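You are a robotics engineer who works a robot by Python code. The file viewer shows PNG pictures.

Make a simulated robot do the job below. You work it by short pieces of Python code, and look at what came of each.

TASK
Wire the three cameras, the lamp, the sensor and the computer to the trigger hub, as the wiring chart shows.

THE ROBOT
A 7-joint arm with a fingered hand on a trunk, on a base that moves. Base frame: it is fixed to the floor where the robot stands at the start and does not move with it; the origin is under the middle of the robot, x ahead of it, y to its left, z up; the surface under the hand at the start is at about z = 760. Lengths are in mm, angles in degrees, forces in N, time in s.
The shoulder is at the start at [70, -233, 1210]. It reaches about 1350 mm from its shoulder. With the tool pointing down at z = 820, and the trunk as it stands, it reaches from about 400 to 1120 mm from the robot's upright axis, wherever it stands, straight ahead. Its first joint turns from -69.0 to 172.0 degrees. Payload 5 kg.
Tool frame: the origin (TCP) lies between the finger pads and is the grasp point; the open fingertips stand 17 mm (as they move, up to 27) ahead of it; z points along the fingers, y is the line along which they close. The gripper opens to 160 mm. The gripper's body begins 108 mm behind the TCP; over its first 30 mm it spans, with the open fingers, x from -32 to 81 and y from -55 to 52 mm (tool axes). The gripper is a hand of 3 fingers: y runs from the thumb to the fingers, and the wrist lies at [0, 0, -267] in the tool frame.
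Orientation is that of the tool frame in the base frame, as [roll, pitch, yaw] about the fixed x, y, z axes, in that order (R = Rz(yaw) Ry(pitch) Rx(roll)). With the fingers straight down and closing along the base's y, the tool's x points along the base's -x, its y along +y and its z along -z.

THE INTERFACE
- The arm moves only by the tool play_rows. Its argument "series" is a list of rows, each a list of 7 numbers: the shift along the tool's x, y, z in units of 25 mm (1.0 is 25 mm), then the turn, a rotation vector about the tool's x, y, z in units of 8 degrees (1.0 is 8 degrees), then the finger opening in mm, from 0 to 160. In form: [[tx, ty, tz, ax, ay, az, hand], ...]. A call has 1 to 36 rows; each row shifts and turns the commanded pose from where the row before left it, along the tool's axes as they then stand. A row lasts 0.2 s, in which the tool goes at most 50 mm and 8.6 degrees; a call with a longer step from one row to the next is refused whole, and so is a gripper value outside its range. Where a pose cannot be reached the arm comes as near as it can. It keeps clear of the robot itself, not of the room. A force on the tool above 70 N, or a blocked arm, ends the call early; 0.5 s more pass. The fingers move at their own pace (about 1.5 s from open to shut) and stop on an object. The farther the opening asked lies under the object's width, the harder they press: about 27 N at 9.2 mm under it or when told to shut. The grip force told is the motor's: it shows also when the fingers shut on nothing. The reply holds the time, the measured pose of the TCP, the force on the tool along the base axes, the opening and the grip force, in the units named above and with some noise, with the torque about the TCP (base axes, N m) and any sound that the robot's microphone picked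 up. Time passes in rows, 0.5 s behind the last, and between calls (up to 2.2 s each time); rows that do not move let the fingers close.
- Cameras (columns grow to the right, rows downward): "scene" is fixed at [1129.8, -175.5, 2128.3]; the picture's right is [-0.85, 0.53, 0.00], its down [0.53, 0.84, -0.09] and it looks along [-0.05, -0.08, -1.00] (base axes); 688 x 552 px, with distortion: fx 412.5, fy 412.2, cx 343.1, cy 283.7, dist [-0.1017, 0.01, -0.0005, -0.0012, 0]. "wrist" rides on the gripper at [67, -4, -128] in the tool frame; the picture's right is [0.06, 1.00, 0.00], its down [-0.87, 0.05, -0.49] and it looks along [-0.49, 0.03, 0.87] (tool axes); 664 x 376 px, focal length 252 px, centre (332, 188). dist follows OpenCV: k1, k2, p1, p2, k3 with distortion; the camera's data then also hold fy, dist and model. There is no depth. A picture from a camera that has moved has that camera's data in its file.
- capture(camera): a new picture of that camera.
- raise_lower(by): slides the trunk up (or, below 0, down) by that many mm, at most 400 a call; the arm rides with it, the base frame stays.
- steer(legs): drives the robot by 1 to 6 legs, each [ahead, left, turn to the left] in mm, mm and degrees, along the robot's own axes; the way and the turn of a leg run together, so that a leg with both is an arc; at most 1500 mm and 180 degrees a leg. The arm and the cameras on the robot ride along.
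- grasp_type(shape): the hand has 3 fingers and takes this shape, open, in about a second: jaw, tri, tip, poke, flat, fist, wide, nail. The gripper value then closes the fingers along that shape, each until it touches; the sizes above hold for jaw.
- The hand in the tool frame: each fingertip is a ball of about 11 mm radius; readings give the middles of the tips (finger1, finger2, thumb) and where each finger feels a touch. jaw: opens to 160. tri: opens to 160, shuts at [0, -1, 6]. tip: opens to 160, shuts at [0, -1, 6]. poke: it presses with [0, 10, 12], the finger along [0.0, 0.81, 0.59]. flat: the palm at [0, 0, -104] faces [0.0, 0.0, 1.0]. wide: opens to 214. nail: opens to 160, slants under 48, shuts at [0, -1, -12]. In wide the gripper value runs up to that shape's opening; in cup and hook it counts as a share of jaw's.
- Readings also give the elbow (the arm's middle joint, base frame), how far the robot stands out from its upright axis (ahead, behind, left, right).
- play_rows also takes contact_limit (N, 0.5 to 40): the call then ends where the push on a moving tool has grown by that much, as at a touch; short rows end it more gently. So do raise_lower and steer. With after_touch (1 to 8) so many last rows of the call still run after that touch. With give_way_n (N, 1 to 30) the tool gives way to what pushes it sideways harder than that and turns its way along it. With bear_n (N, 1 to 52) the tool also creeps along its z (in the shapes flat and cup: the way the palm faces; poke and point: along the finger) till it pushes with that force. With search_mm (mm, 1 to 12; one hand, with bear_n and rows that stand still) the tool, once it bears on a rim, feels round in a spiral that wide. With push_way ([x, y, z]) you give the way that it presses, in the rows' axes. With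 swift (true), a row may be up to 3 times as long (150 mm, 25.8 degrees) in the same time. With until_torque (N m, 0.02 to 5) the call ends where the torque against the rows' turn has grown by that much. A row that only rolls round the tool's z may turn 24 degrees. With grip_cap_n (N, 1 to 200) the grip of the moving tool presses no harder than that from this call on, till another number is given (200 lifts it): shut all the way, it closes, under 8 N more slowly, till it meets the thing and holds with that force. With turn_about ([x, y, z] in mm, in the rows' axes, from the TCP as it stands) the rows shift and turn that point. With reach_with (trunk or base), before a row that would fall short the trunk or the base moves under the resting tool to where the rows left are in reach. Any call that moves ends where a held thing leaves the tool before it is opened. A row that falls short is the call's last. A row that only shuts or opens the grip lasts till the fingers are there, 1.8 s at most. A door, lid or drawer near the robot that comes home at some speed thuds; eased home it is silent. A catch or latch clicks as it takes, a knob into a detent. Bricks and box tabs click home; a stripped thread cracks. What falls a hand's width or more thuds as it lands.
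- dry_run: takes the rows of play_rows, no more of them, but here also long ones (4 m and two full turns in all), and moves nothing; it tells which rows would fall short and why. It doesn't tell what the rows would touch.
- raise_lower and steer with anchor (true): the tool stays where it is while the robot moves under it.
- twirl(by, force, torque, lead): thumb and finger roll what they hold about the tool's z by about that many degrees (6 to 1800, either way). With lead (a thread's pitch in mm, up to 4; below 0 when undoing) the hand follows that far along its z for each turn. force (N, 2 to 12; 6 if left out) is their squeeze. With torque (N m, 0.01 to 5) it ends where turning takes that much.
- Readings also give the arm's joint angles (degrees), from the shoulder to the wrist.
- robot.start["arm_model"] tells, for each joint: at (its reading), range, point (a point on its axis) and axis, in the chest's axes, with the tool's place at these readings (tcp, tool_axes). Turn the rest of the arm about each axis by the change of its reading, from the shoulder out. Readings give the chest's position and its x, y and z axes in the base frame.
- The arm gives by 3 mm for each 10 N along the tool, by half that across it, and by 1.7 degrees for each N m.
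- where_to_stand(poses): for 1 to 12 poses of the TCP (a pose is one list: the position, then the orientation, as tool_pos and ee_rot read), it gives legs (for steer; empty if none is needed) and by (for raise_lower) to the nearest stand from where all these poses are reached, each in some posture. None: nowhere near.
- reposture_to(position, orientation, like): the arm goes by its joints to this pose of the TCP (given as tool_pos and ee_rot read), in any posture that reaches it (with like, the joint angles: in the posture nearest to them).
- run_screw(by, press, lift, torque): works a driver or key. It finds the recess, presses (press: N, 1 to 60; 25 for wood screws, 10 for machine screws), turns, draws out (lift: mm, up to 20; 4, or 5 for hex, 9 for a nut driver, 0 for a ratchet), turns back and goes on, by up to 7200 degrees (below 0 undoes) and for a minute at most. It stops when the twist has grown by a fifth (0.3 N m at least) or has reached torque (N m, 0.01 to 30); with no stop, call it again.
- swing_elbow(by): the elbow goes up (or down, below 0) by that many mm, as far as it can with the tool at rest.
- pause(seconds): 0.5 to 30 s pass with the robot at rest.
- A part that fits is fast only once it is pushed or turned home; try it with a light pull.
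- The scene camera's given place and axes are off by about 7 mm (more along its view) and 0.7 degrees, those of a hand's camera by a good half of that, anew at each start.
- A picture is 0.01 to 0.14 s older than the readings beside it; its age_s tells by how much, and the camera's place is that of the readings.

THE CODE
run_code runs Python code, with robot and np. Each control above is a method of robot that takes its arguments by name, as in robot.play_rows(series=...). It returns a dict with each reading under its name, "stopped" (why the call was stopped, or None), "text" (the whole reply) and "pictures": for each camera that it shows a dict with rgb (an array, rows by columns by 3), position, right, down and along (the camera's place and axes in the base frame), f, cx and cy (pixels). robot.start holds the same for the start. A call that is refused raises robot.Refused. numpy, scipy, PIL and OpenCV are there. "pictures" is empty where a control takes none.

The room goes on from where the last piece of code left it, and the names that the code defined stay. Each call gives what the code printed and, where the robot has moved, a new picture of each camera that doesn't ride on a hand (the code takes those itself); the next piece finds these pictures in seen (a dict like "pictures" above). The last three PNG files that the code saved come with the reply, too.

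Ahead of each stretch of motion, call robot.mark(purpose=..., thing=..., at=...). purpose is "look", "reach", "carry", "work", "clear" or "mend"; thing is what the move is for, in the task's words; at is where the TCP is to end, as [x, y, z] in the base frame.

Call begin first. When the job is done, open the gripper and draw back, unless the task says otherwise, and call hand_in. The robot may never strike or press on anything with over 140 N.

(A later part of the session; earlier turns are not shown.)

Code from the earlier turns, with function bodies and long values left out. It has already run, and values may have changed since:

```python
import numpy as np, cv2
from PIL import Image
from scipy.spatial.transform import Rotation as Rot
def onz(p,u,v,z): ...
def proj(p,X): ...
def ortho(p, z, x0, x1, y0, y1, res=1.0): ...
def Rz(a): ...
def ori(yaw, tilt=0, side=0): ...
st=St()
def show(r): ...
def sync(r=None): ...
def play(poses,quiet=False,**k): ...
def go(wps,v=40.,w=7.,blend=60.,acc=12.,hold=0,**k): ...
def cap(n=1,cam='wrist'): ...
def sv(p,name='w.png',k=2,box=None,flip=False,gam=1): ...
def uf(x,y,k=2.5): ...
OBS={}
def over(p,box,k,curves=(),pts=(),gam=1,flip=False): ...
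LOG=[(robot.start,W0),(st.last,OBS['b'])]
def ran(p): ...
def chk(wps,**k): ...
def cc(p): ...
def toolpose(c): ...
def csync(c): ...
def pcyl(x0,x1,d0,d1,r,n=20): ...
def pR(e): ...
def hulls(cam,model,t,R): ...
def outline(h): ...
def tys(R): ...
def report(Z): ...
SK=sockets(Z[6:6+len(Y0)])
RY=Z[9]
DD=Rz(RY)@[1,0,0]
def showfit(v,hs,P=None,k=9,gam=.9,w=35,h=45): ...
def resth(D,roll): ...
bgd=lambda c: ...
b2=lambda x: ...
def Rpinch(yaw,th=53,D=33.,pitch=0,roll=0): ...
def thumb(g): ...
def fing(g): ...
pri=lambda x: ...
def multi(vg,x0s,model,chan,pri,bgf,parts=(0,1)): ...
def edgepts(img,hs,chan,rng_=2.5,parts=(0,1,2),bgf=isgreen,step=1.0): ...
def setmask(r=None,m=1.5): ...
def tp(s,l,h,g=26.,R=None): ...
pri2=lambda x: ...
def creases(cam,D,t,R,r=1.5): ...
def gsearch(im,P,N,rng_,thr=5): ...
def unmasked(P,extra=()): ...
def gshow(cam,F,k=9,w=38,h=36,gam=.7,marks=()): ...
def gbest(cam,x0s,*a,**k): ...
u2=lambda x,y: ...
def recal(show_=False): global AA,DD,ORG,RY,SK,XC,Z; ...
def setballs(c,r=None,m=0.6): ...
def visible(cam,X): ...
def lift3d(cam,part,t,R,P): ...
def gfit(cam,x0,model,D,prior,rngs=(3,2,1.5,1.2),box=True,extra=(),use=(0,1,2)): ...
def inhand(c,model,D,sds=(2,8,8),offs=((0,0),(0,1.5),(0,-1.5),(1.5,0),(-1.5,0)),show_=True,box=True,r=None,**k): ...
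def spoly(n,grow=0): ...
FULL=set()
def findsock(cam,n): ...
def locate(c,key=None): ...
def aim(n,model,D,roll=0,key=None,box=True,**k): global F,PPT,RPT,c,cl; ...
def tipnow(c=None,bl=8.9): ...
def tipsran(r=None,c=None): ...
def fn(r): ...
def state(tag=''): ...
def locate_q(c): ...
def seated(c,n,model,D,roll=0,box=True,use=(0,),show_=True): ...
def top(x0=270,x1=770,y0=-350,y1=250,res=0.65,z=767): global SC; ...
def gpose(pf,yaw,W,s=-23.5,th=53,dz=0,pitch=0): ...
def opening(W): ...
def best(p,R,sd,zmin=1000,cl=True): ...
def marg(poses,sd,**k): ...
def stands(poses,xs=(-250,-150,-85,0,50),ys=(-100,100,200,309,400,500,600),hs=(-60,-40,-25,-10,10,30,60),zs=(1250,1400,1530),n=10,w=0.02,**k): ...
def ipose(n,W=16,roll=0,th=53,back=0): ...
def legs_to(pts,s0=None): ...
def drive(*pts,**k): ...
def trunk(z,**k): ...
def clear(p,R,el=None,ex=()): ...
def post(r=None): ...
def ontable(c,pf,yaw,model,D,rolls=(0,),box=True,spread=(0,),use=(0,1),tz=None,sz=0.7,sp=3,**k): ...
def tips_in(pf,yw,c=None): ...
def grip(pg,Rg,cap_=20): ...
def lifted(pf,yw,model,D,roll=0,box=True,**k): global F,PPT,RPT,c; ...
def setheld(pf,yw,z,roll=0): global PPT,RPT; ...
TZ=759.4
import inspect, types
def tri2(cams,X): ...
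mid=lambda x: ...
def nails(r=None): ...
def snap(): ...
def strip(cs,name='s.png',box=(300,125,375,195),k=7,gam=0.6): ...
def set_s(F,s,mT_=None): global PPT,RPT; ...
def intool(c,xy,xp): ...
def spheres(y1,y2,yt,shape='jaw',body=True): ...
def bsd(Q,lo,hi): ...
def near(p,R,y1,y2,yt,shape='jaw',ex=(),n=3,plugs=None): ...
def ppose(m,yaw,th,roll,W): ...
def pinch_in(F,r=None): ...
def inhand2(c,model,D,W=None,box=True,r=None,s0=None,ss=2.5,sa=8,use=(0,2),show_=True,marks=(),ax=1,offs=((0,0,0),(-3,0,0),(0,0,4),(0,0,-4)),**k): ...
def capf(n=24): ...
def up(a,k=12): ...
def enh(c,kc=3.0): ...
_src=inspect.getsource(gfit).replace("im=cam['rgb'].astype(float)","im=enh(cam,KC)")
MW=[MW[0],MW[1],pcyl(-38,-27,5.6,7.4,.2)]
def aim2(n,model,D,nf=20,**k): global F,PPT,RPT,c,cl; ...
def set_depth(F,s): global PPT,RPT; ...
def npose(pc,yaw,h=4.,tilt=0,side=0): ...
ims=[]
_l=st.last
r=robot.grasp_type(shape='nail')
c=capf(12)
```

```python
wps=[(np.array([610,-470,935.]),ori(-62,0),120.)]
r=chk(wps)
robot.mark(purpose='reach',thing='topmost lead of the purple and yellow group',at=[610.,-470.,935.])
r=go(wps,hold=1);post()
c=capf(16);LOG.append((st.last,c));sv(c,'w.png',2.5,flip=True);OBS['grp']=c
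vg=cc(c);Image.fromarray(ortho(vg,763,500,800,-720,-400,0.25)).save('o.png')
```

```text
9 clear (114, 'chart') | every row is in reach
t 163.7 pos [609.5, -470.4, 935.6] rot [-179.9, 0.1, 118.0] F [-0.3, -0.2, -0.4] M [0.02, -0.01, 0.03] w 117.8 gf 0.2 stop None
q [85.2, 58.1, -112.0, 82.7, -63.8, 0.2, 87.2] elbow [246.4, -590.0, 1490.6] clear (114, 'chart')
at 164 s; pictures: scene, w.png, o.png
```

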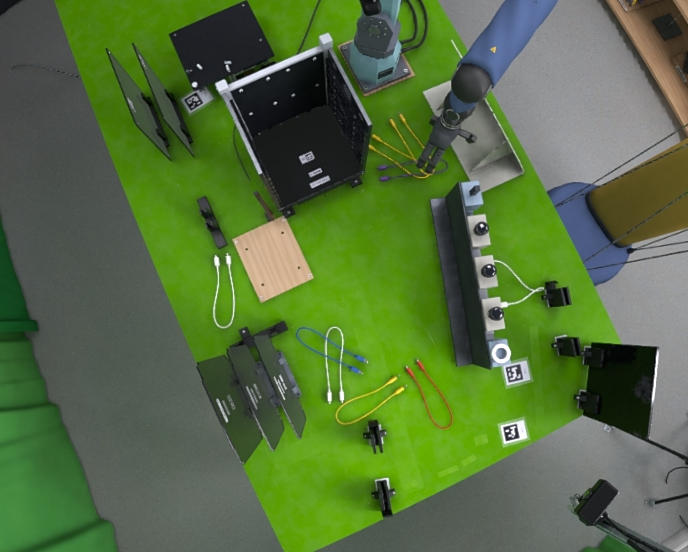

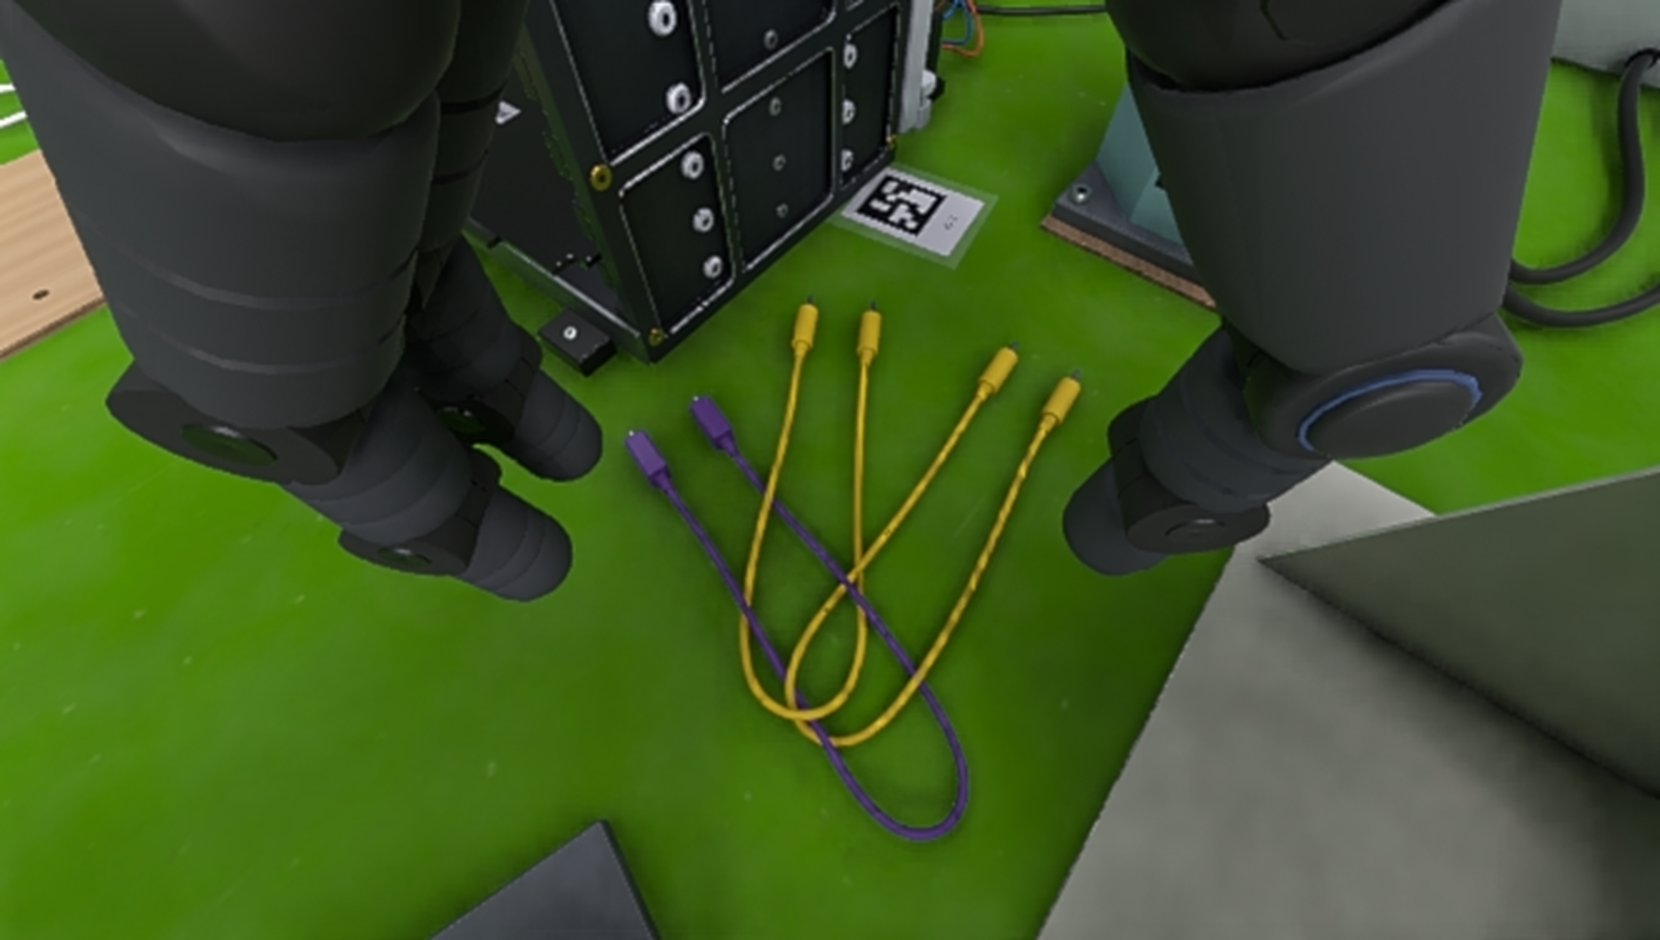

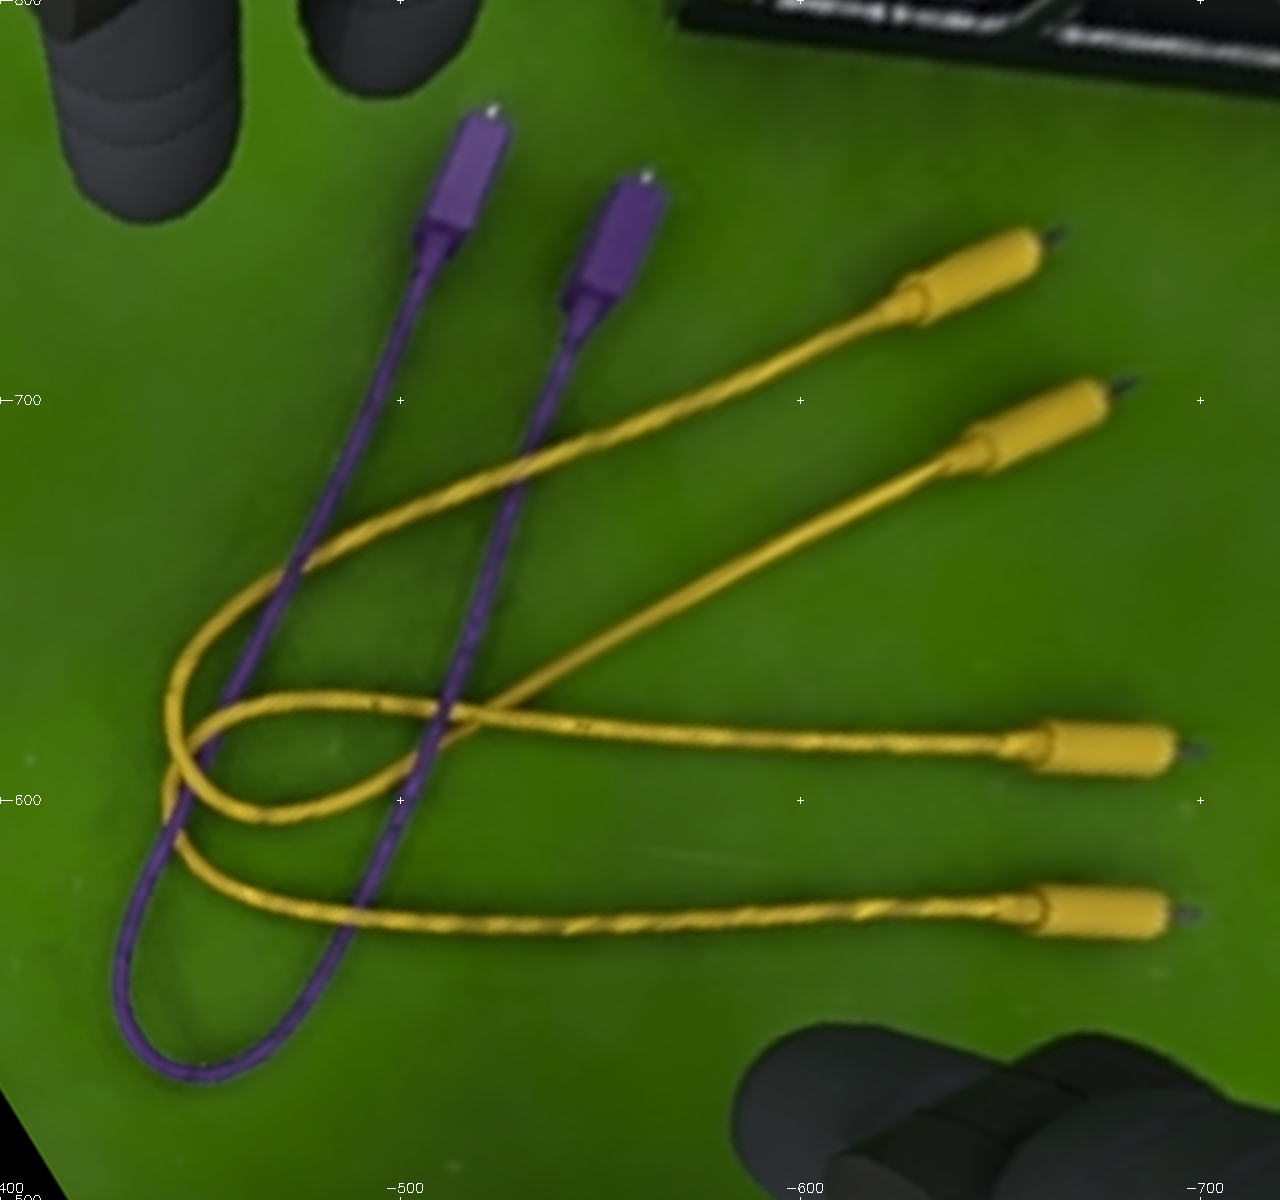

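```python
DY=np.array([29,13,13,11,3.5]);MY=[pcyl(-29,0,13,13,1.5),pcyl(-3,11,3.5,3.5,0.6),pcyl(-39,-28,5.6,7.4,.2)]
F=ontable(c,np.array([572,-688,0]),-90,MY,DY,box=False,spread=(-2,2),use=(0,1,2));xg=F['x'];cgrp=cc(c)
pc_=xg[:3]+pR(xg[3:])@[-22,0,0]
pg,Rg=npose(pc_,xg[3],h=25)
wps=[(0.5*(st.p+pg)+[0,0,15],Rot.from_matrix([st.R,Rg]).mean().as_matrix(),40.),(pg,Rg,23.)]
r=chk(wps);print(pg)
robot.mark(purpose='reach',thing='yellow lead, first plug',at=[float(v) for v in pg-[0,0,25]])
r=go(wps,hold=2);post();print(r['fingertips'])
c=capf(16);LOG.append((st.last,c));sv(c,'w.png',2.5,flip=True);OBS['y1']=c
```

```text
sc -460 [ 571.16 -704.07  744.23  -92.46   -1.08   -0.  ] sd [0.18 3.82 4.12 0.52 3.12 0.01] ran [-622.37 -176.69  744.23]
10 clear (77, 'teal') | every row is in reach
[ 572.11 -682.1   783.8 ]
t 166.6 pos [570.8, -682.6, 782.0] rot [-180.0, -0.1, 87.9] F [0.4, -0.2, -0.1] M [-0.01, 0.04, 0.03] w 21.9 gf 0.1 stop None
q [69.1, 56.9, -110.9, 53.4, -51.3, 11.9, 95.0] elbow [227.4, -578.8, 1399.5] clear (74, 'chart')
[[14.7, 20.7, -11.5], [-16.1, 21.8, -12.0], [0.1, -24.5, -13.0]]
at 167 s; pictures: scene, f.png, w.png
```

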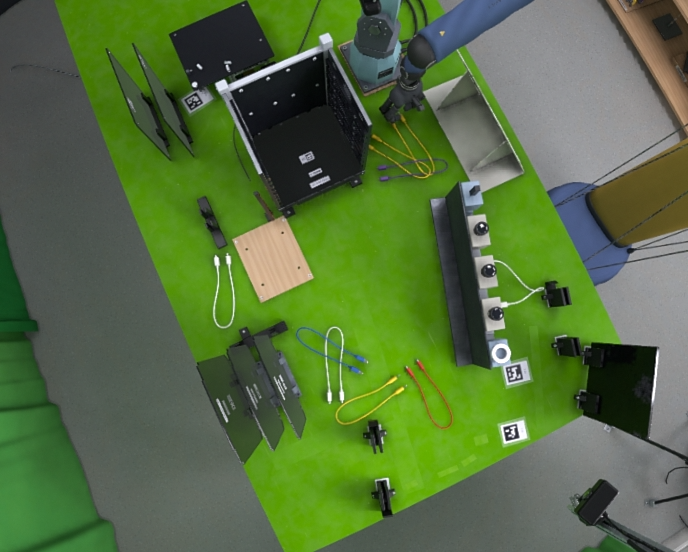

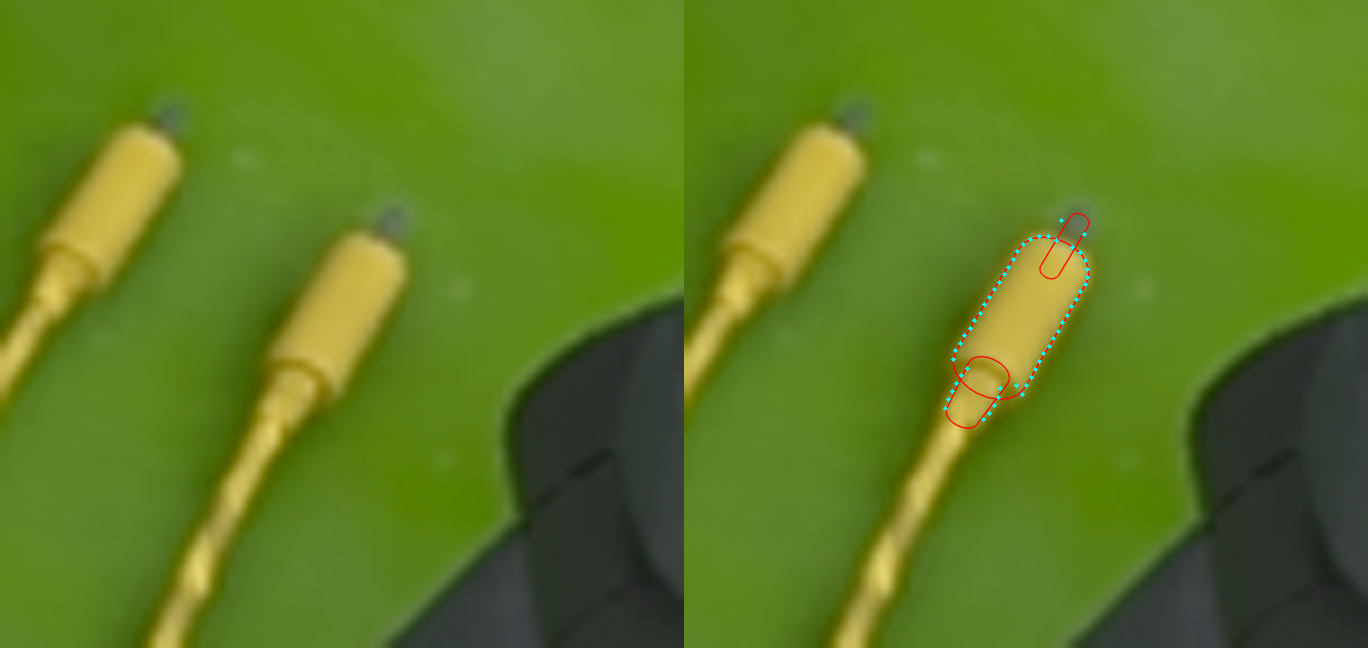

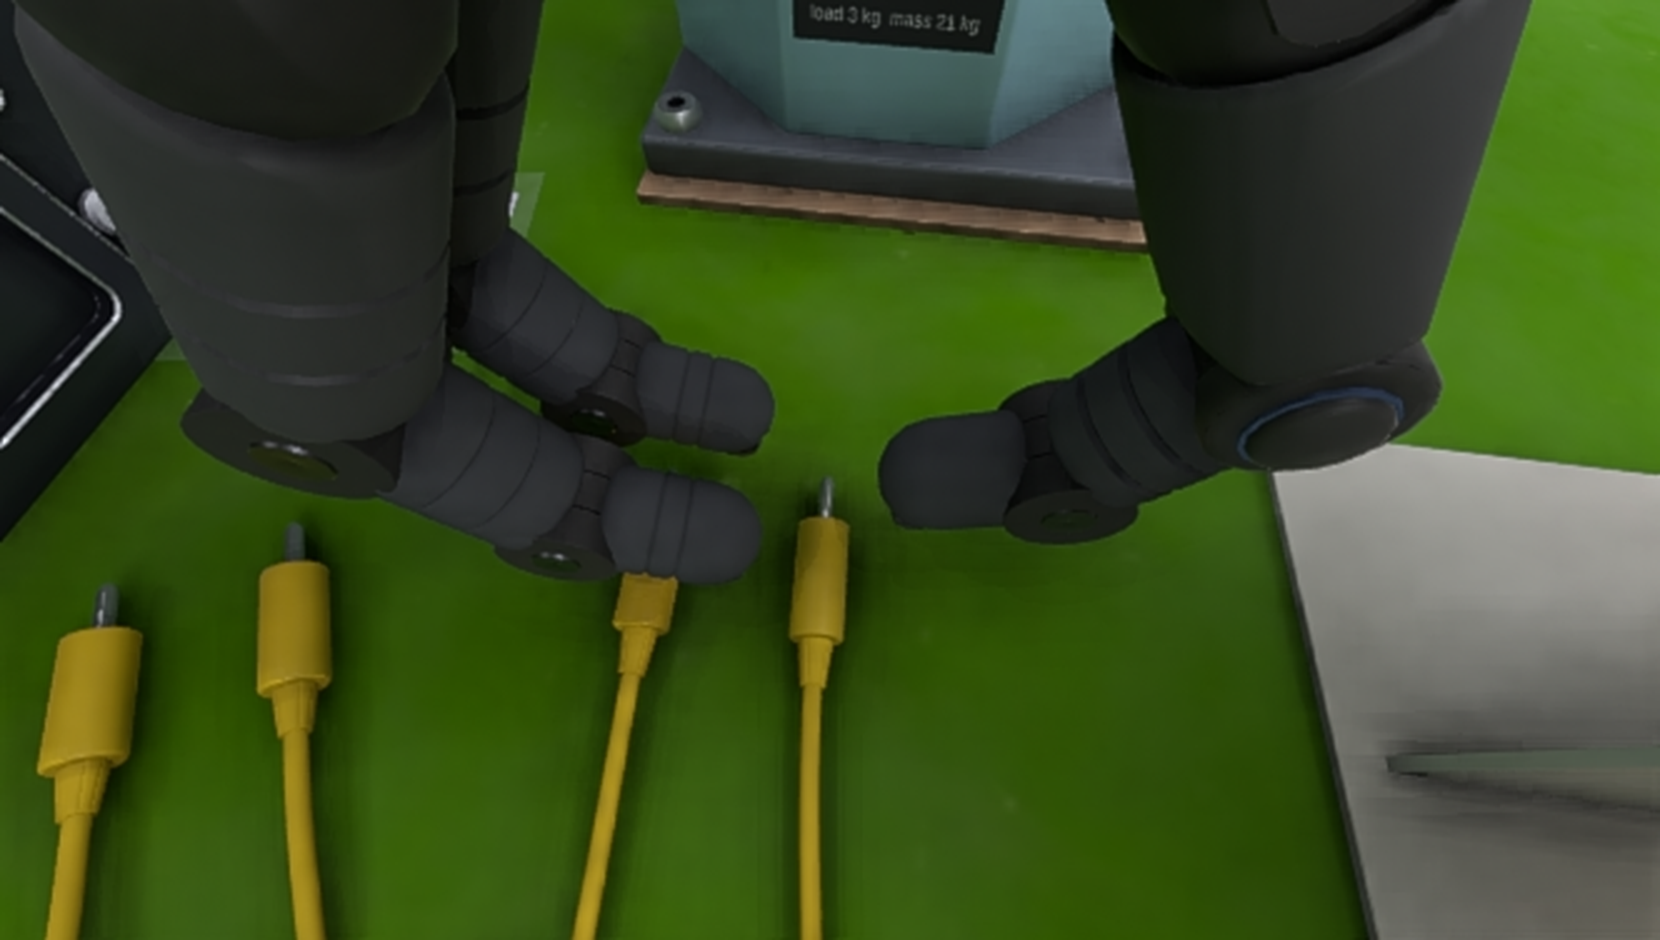

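```python
_src=inspect.getsource(gfit) if 'def gfit' in (lambda:None).__doc__.__class__.__name__ else _src
_src=_src.replace("return np.concatenate(o+[prior(x)])","o=np.concatenate(o);return np.concatenate([np.sign(o)*np.sqrt(np.log1p(o*o)),prior(x)])").replace("least_squares(f,x,loss='cauchy')","least_squares(f,x)").replace("res=so.fun[:len(w)]/w*0.3","res=np.sqrt(np.expm1(so.fun[:len(w)]**2))/w*0.3")
exec(_src)
def mround(L,D,pl,pd,rl=10,rr=1.0): return [pcyl(-L,0,D,D,rr),pcyl(-3,pl,pd,pd,1.2),pcyl(-L-rl,-L+1,5.6,7.4,.2)],np.array([L,D,D,pl,pd])
KC=1.0
for L,D in((28,12),(28,12.6),(28,13.2),(29,12.6),(30,12.6),(27,12.6)):
    M_,D_=mround(L,D,12,3.5);print(L,D,end=' ');F=ontable(c,np.array([571.5,-688,0]),-90,M_,D_,box=False,use=(0,1,2),sz=0.3)
vg=cc(c)
print([onz(vg,*uf(*xy),TZ+6.3).round(1) for xy in((827,477),(826,519),(818,641),(813,686))])
print([onz(vg,*uf(*xy),TZ+6.3).round(1) for xy in((797,545),(849,545),(790,630),(845,630))])
```

```text
28 12 sc 82 [ 571.19 -682.31  766.27  -91.46   12.4     0.  ] sd [0.04 0.15 0.26 0.12 0.88 0.01] ran [-602.5  -167.82  766.27]
28 12.6 sc 125 [ 571.11 -682.84  767.79  -92.05   -4.31   -0.  ] sd [0.03 0.15 0.38 0.11 0.82 0.01] ran [-603.01 -167.96  767.79]
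28 13.2 sc 80 [ 571.3  -683.48  765.3   -91.65   -0.     -0.  ] sd [0.04 0.16 0.46 0.12 0.96 0.01] ran [-603.52 -168.41  765.3 ]
29 12.6 sc 133 [ 571.12 -683.38  766.29  -91.99   -1.47   -0.  ] sd [0.03 0.11 0.34 0.1  0.82 0.01] ran [-603.5  -168.19  766.29]
30 12.6 sc 128 [ 571.13 -683.71  765.44  -91.96    0.     -0.  ] sd [0.03 0.14 0.26 0.1  1.15 0.01] ran [-603.8  -168.34  765.44]
27 12.6 sc 119 [ 571.11 -682.93  767.56  -92.01   -3.95   -0.  ] sd [0.03 0.14 0.39 0.11 0.87 0.01] ran [-603.1  -168.    767.56]
[array([ 570.6, -697.4,  765.7]), array([ 570.6, -685.3,  765.7]), array([ 571.7, -654.5,  765.7]), array([ 572.5, -644.6,  765.7])]
[array([ 577.6, -678. ,  765.7]), array([ 564.7, -678.4,  765.7]), array([ 578.2, -656.9,  765.7]), array([ 565.5, -657.2,  765.7])]
at 167 s; pictures: f.png
```

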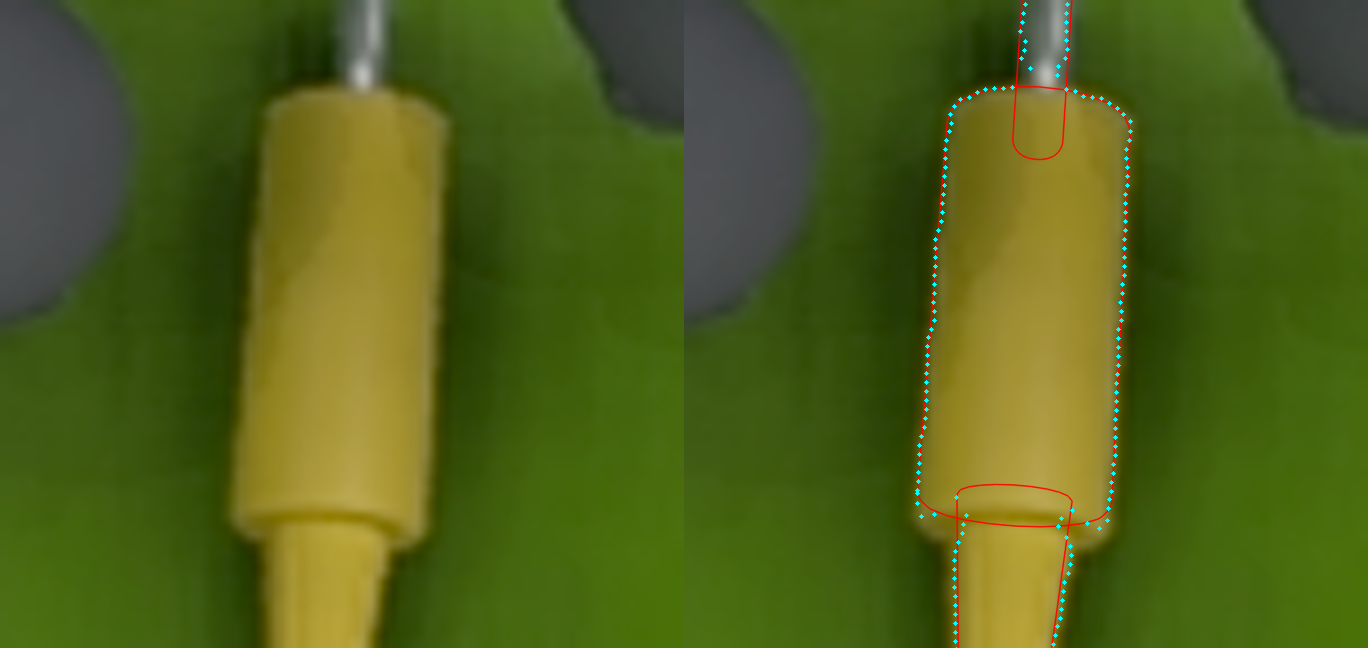

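```python
MY,DY=mround(29.5,12.6,14,3.5)
F=ontable(c,np.array([571.1,-683.5,0]),-92,MY,DY,box=False,use=(0,1,2),sz=0.3);xg=F['x']
def nailpick(xg,s=-22,cap_=5,off=0.):
    pc_=xg[:3]+Rz(xg[3])@[s,0.8+off,0];pg,Rg=npose(pc_,xg[3],h=2.5)
    r=go([(pg+[0,0,12],Rg,None),(pg,Rg,None)],v=10,acc=5,blend=6,quiet=True);print('at',fn(r),r['tool_pos'],r.get('touch'))
    r=robot.play_rows(series=[[0,0,0,0,0,0,st.g]]*2,bear_n=3);st.last=r;print('bear',fn(r),r['tool_pos'],r['fingertips'],r.get('touch'),r['stopped'])
    r=robot.play_rows(series=[[0,0,0,0,0,0,0.]]*2,bear_n=3,grip_cap_n=cap_);st.last=r;st.g=0.;print('shut',fn(r),r['tool_pos'],r['finger_force'],r['fingertips'],r.get('touch'),r['stopped'])
    return r
robot.mark(purpose='reach',thing='yellow lead, first plug',at=[float(v) for v in npose(xg[:3]+Rz(xg[3])@[-22,0,0],xg[3],h=0)[0]])
r=nailpick(xg);cA=capf(4);csync(cA);print(r['text'])
r=go([(st.p+[0,0,16],None,None)],v=8,acc=8,quiet=True);print(fn(r),r['finger_force'],r['fingertips'],r.get('touch'))
cB=capf(8);LOG.append((st.last,cB));strip([cA,cB],box=(280,100,400,215),k=7)
```

```text
sc 133 [ 571.15 -683.67  765.22  -91.86    2.13   -0.  ] sd [0.03 0.12 0.22 0.09 0.85 0.01] ran [-603.75 -168.34  765.22]
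at [0.03 0.67 6.7 ] [572.8, -661.8, 764.1] [None, [-14.7, 38.1, -7.1], None]
bear [-0.98  1.06  6.16] [573.0, -662.5, 765.9] [[15.3, 22.1, -12.5], [-14.3, 21.0, -11.1], [0.1, -24.5, -13.0]] [None, [-15.0, 38.6, -5.9], None] None
shut [ 0.13 -0.36  2.22] [573.4, -662.6, 765.8] 4.3 [[14.4, 10.4, -13.7], [-15.0, 11.8, -10.8], [-0.1, -15.3, -13.2]] [[8.4, 2.6, -2.9], [-10.5, 4.8, -2.0], [-5.5, -6.7, -2.2]] None
time_s: 170.7
tool_pos: [573.4, -662.6, 765.8]
ee_rot: [-179.9, 0.4, 87.8]
wrist_force: [-0.2, 0.9, 2.0]
mean force: [0.38, -0.03, 2.22]
moment: [-0.05, -0.06, -0.02]
width: 2.8
finger_force: 4.3
shape: nail
fingertips: [[14.4, 10.4, -13.7], [-15.0, 11.8, -10.8], [-0.1, -15.3, -13.2]]
touch: [[8.4, 2.6, -2.9], [-10.5, 4.8, -2.0], [-5.5, -6.7, -2.2]]
joint angles: [67.6, 55.9, -109.9, 54.3, -50.8, 9.9, 96.5]
elbow: [231.7, -576.0, 1388.7]
joints allow a turn about the tool's z of: [90.0, -280.0]
trunk travel left (down, up): [-921.0, 19.0]
robot x, y, heading: [-151.3, 103.6, -0.1]
stands out: [801.0, 280.0, 280.0, 809.0]
chest position: [-143.3, 93.7, 1531.2]
chest axes: [[1.0, -0.0012, -0.0039], [0.0012, 1.0, 0.006], [0.0039, -0.006, 1.0]]
[-0.31  0.19  0.1 ] 5.1 [[14.7, 7.3, -13.1], [-15.0, 11.8, -10.8], [-0.1, -14.3, -13.0]] [None, [-8.7, 4.3, -1.9], [-7.0, -6.9, -1.6]]
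at 171 s; pictures: scene, f.png, s.png
```

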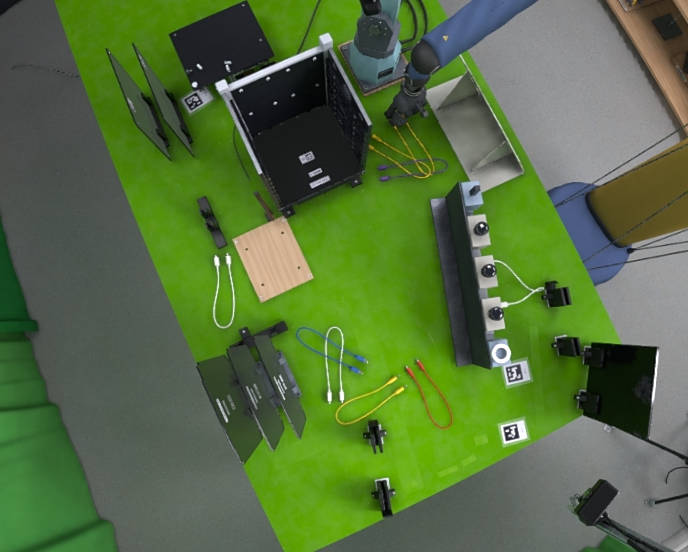

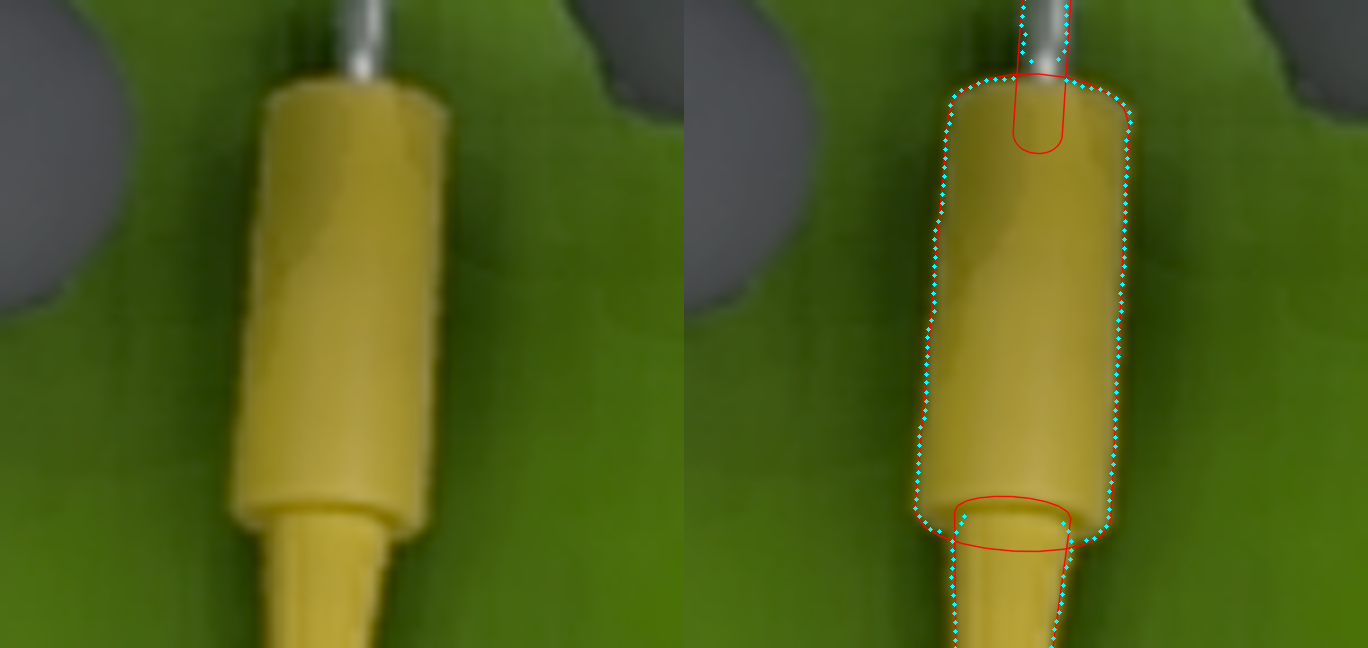

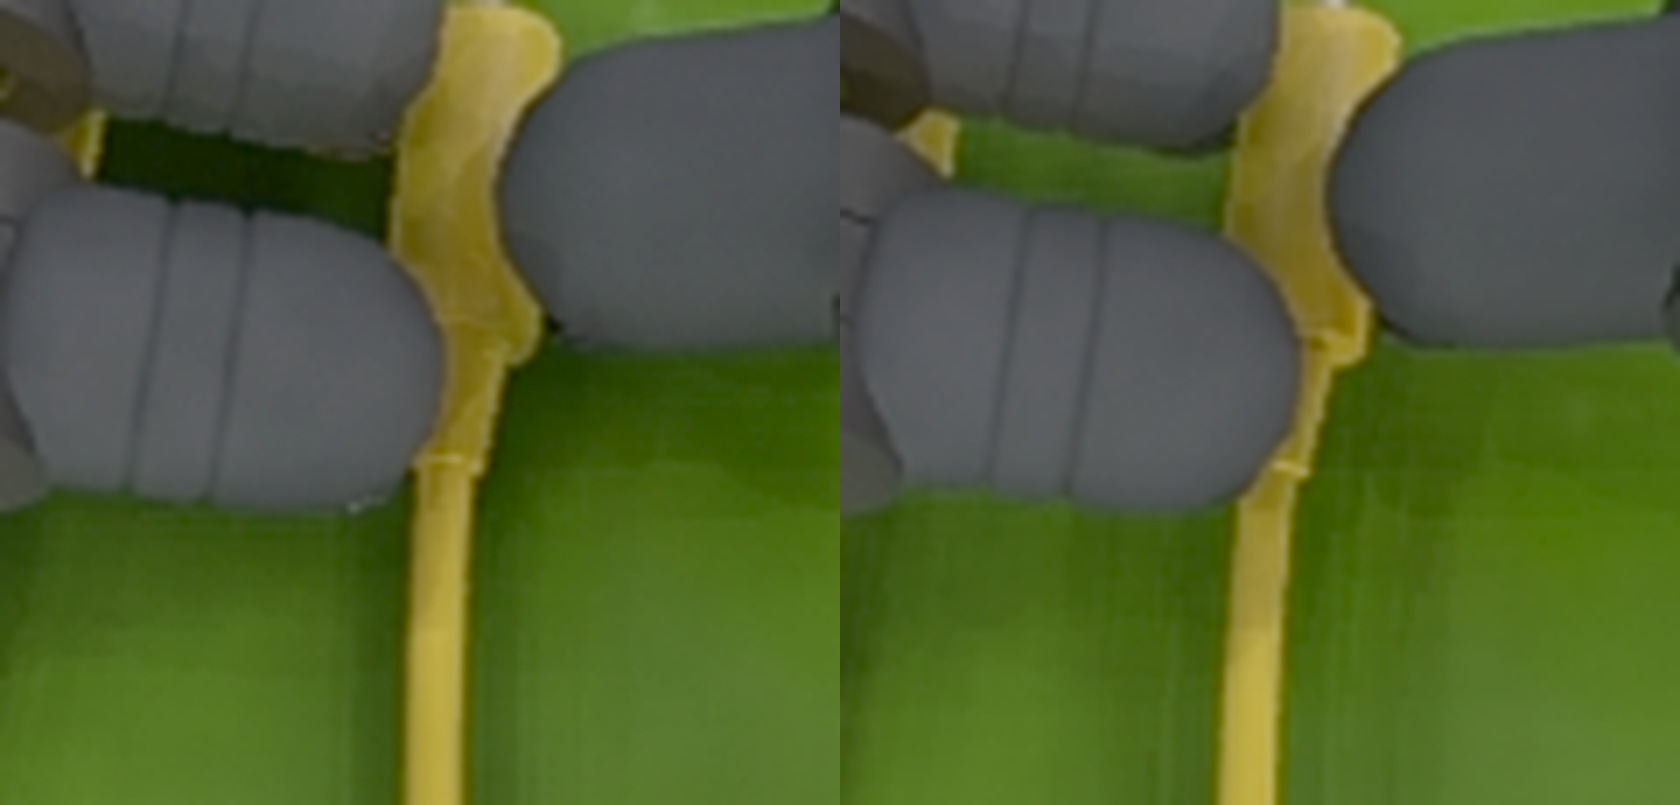

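```python
csync(cB);p0=st.p.copy()
pd=np.array([p0[0]-21,p0[1]-6,766.0])
print(near(pd-[0,0,7],st.R,20,20,-22,'nail',ex=('table',)))
robot.mark(purpose='mend',thing='yellow lead, first plug: deeper pinch',at=[float(pd[0]),float(pd[1]-7),759.])
r=go([(pd+[3,1,5],None,None),(pd,None,None)],v=12,acc=6,blend=6,quiet=True);print(fn(r),r.get('touch'))
r=play([(pd,st.R,21.)],quiet=True);print(r['fingertips'],r.get('touch'))
c=capf(8);LOG.append((st.last,c));sv(c,'w.png',2,flip=True)
F=ontable(c,xg[:3]+[-21,-6,0],-91,MY,DY,box=False,use=(0,1,2),sz=0.3,spread=(-2,2));xg=F['x'];print(tips_in(xg[:3],xg[3]))
```

```text
[(-1.0, 'chartbase', 'th2.0'), (83.4, 'chart', 'wrist'), (92.0, 'teal', 'wrist')]
[-0.18 -0.08 -0.2 ] [None, [-8.0, 4.0, -2.1], [-6.6, -6.7, -2.7]]
[[14.9, 20.4, -12.5], [-14.2, 21.5, -12.2], [0.3, -23.7, -12.9]] None
sc 122 [ 549.14 -687.19  766.22  -98.59    3.14    0.  ] sd [0.03 0.16 0.21 0.11 0.59 0.01] ran [-615.98 -149.7   766.22]
[[-37.5   18.23  18.79]
 [ -8.7   22.56  18.6 ]
 [-18.08 -23.97  19.44]]
at 174 s; pictures: scene, w.png, f.png
```

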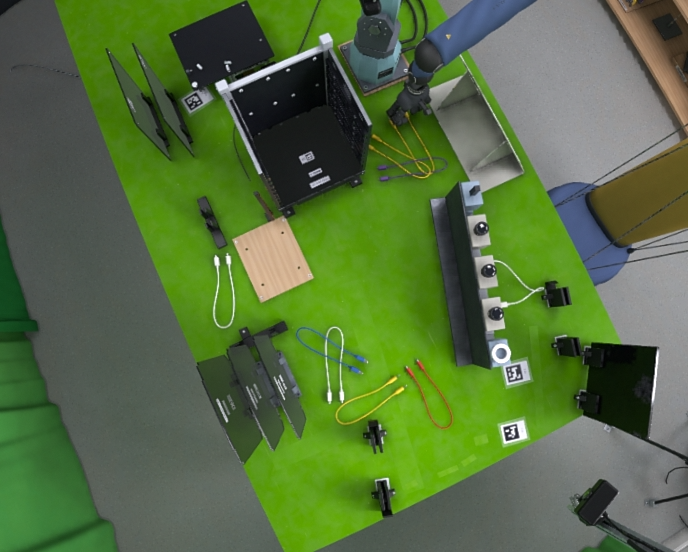

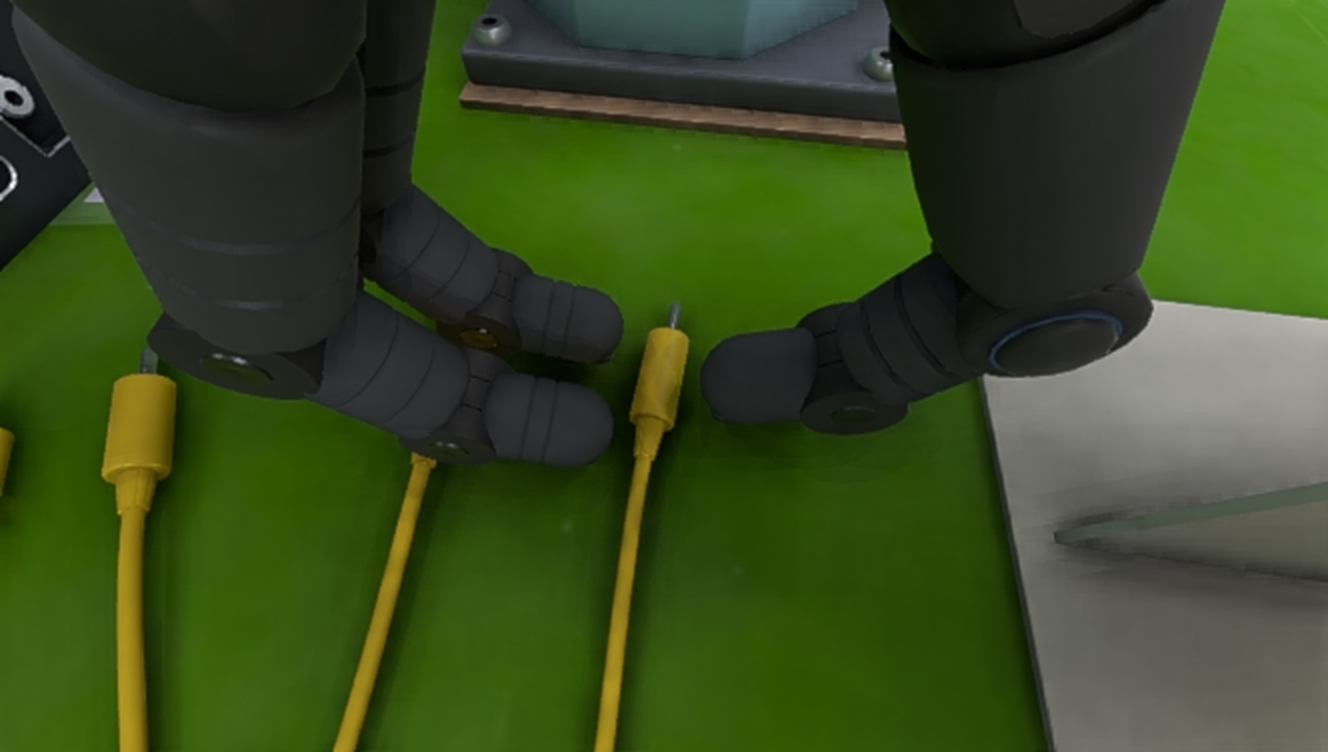

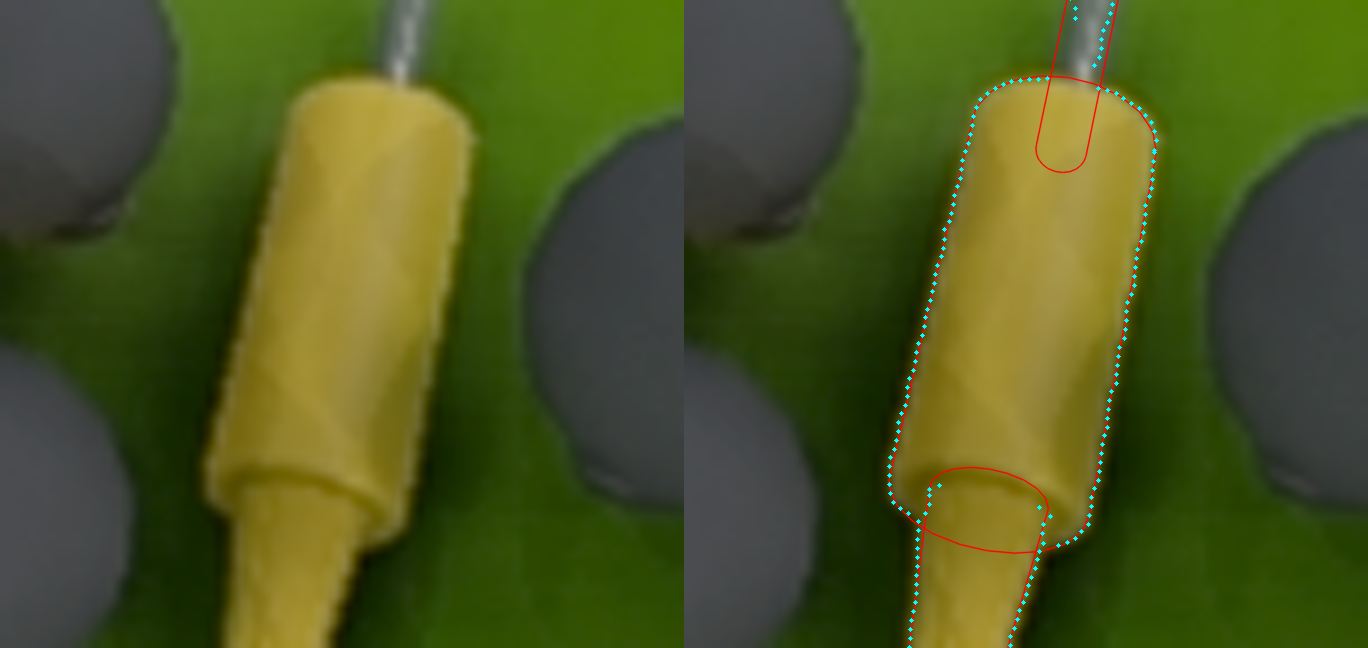

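```python
def nailpick(xg,s=-14.7,cap_=3,off=0.,pre=True):
    pc_=xg[:3]+Rz(xg[3])@[s,0.8+off,0];pg,Rg=npose(pc_,xg[3],h=1.0)
    r=go(([(pg+[0,0,10],Rg,None)] if pre else [])+[(pg,Rg,None)],v=8,w=4,acc=4,blend=6,quiet=True);print('at',fn(r),r['tool_pos'],r.get('touch'))
    r=robot.play_rows(series=[[0,0,0,0,0,0,0.]]*2,bear_n=4,grip_cap_n=cap_);st.last=r;st.g=0.;print('shut',fn(r),r['tool_pos'],r['finger_force'],r['fingertips'],r.get('touch'),r['stopped'])
    return r
robot.mark(purpose='reach',thing='yellow lead, first plug',at=[float(v) for v in npose(xg[:3]+Rz(xg[3])@[-14.7,0,0],xg[3],h=0)[0]])
r=nailpick(xg,pre=False);cA=capf(4);csync(cA)
r=go([(st.p+[0,0,16],None,None)],v=8,acc=8,quiet=True);print(fn(r),r['finger_force'],r['fingertips'],r.get('touch'))
cB=capf(8);LOG.append((st.last,cB));strip([cA,cB],box=(280,120,400,235),k=7)
```

```text
at [-0.08  0.18  0.1 ] [552.5, -672.6, 758.8] None
shut [ 0.07 -0.19  3.98] [552.1, -672.8, 757.8] 3.2 [[14.4, 14.5, -11.7], [-15.4, 12.5, -12.6], [-0.1, -17.0, -14.2]] [[13.1, 4.8, -8.3], [-15.7, 7.0, -7.1], [0.0, -6.5, -10.2]] None
[0.19 0.31 1.  ] 2.9 [[14.4, 14.5, -11.7], [-15.4, 12.5, -12.6], [0.2, -16.6, -12.3]] [[12.9, 4.8, -9.3], [-13.9, 4.3, -9.2], [-0.6, -6.7, -9.0]]
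at 178 s; pictures: scene, s.png
```

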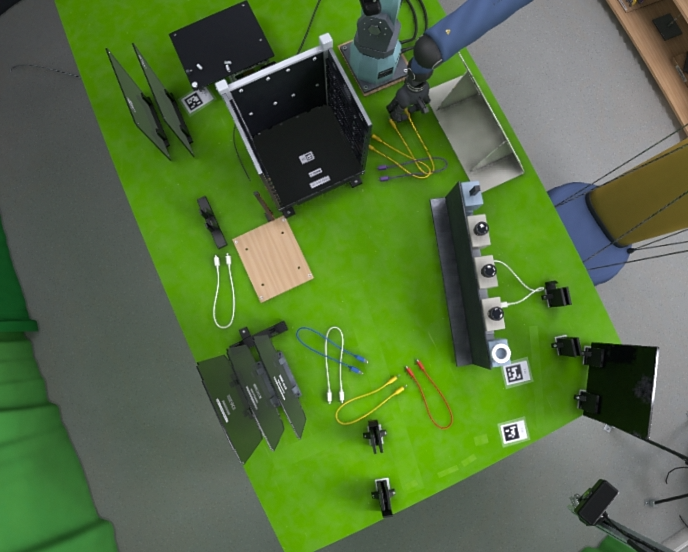

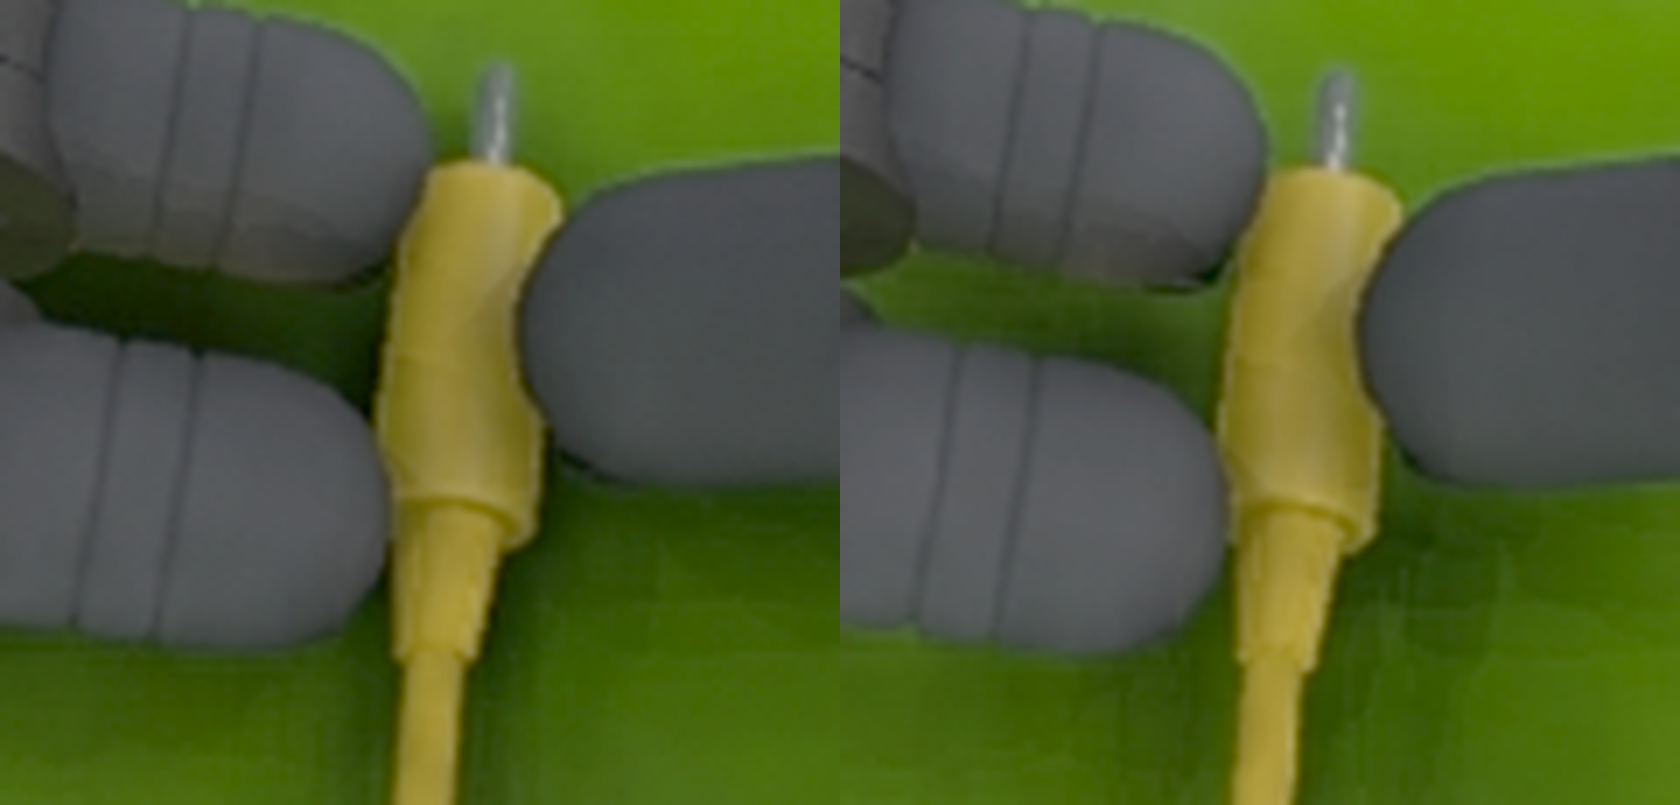

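```python
w1=(st.p+[5,10,110],ori(-95,8),None);w2=(np.array([580,-590,1080.]),ori(-75,22),None)
r=chk([w1,w2],v=30)
robot.mark(purpose='carry',thing='yellow lead out of the weave',at=[580.,-590.,1080.])
r=go([w1,w2],v=30,acc=8);print(r['fingertips'],r.get('touch'));post()
c=capf(2);sv(c,'w.png',2,flip=True)
SC=cap(3,'scene');sv(SC,'s.png',5,box=(330,60,520,220))
```

```text
13 clear (67, 'chartbase') | every row is in reach
time_s: 179.8
tool_pos: [558.4, -660.5, 881.2]
ee_rot: [179.3, 7.6, 85.7]
wrist_force: [-0.5, -0.1, 0.4]
moment: [0.01, -0.02, 0.02]
width: 0.0
finger_force: 3.0
shape: nail
fingertips: [[14.9, 7.7, -11.6], [-15.6, 7.7, -12.5], [-0.7, -10.8, -13.1]]
joint angles: [76.0, 64.6, -106.4, 72.0, -61.5, -5.1, 103.4]
elbow: [184.6, -621.3, 1454.3]
joints allow a turn about the tool's z of: [70.0, -280.0]
trunk travel left (down, up): [-922.0, 18.0]
robot x, y, heading: [-151.3, 103.6, -0.1]
stands out: [786.0, 280.0, 280.0, 818.0]
chest position: [-142.8, 94.3, 1530.5]
chest axes: [[1.0, -0.001, -0.0042], [0.001, 1.0, 0.0069], [0.0042, -0.0069, 1.0]]
heard: thud
stopped in row 7: the held thing left the tool; the commanded pose is now the measured one
[[14.9, 7.7, -11.6], [-15.6, 7.7, -12.5], [-0.7, -10.8, -13.1]] None
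q [76.0, 64.6, -106.4, 72.0, -61.5, -5.1, 103.4] elbow [184.6, -621.3, 1454.3] clear (88, 'chart')
at 180 s; pictures: scene, w.png, s.png
```

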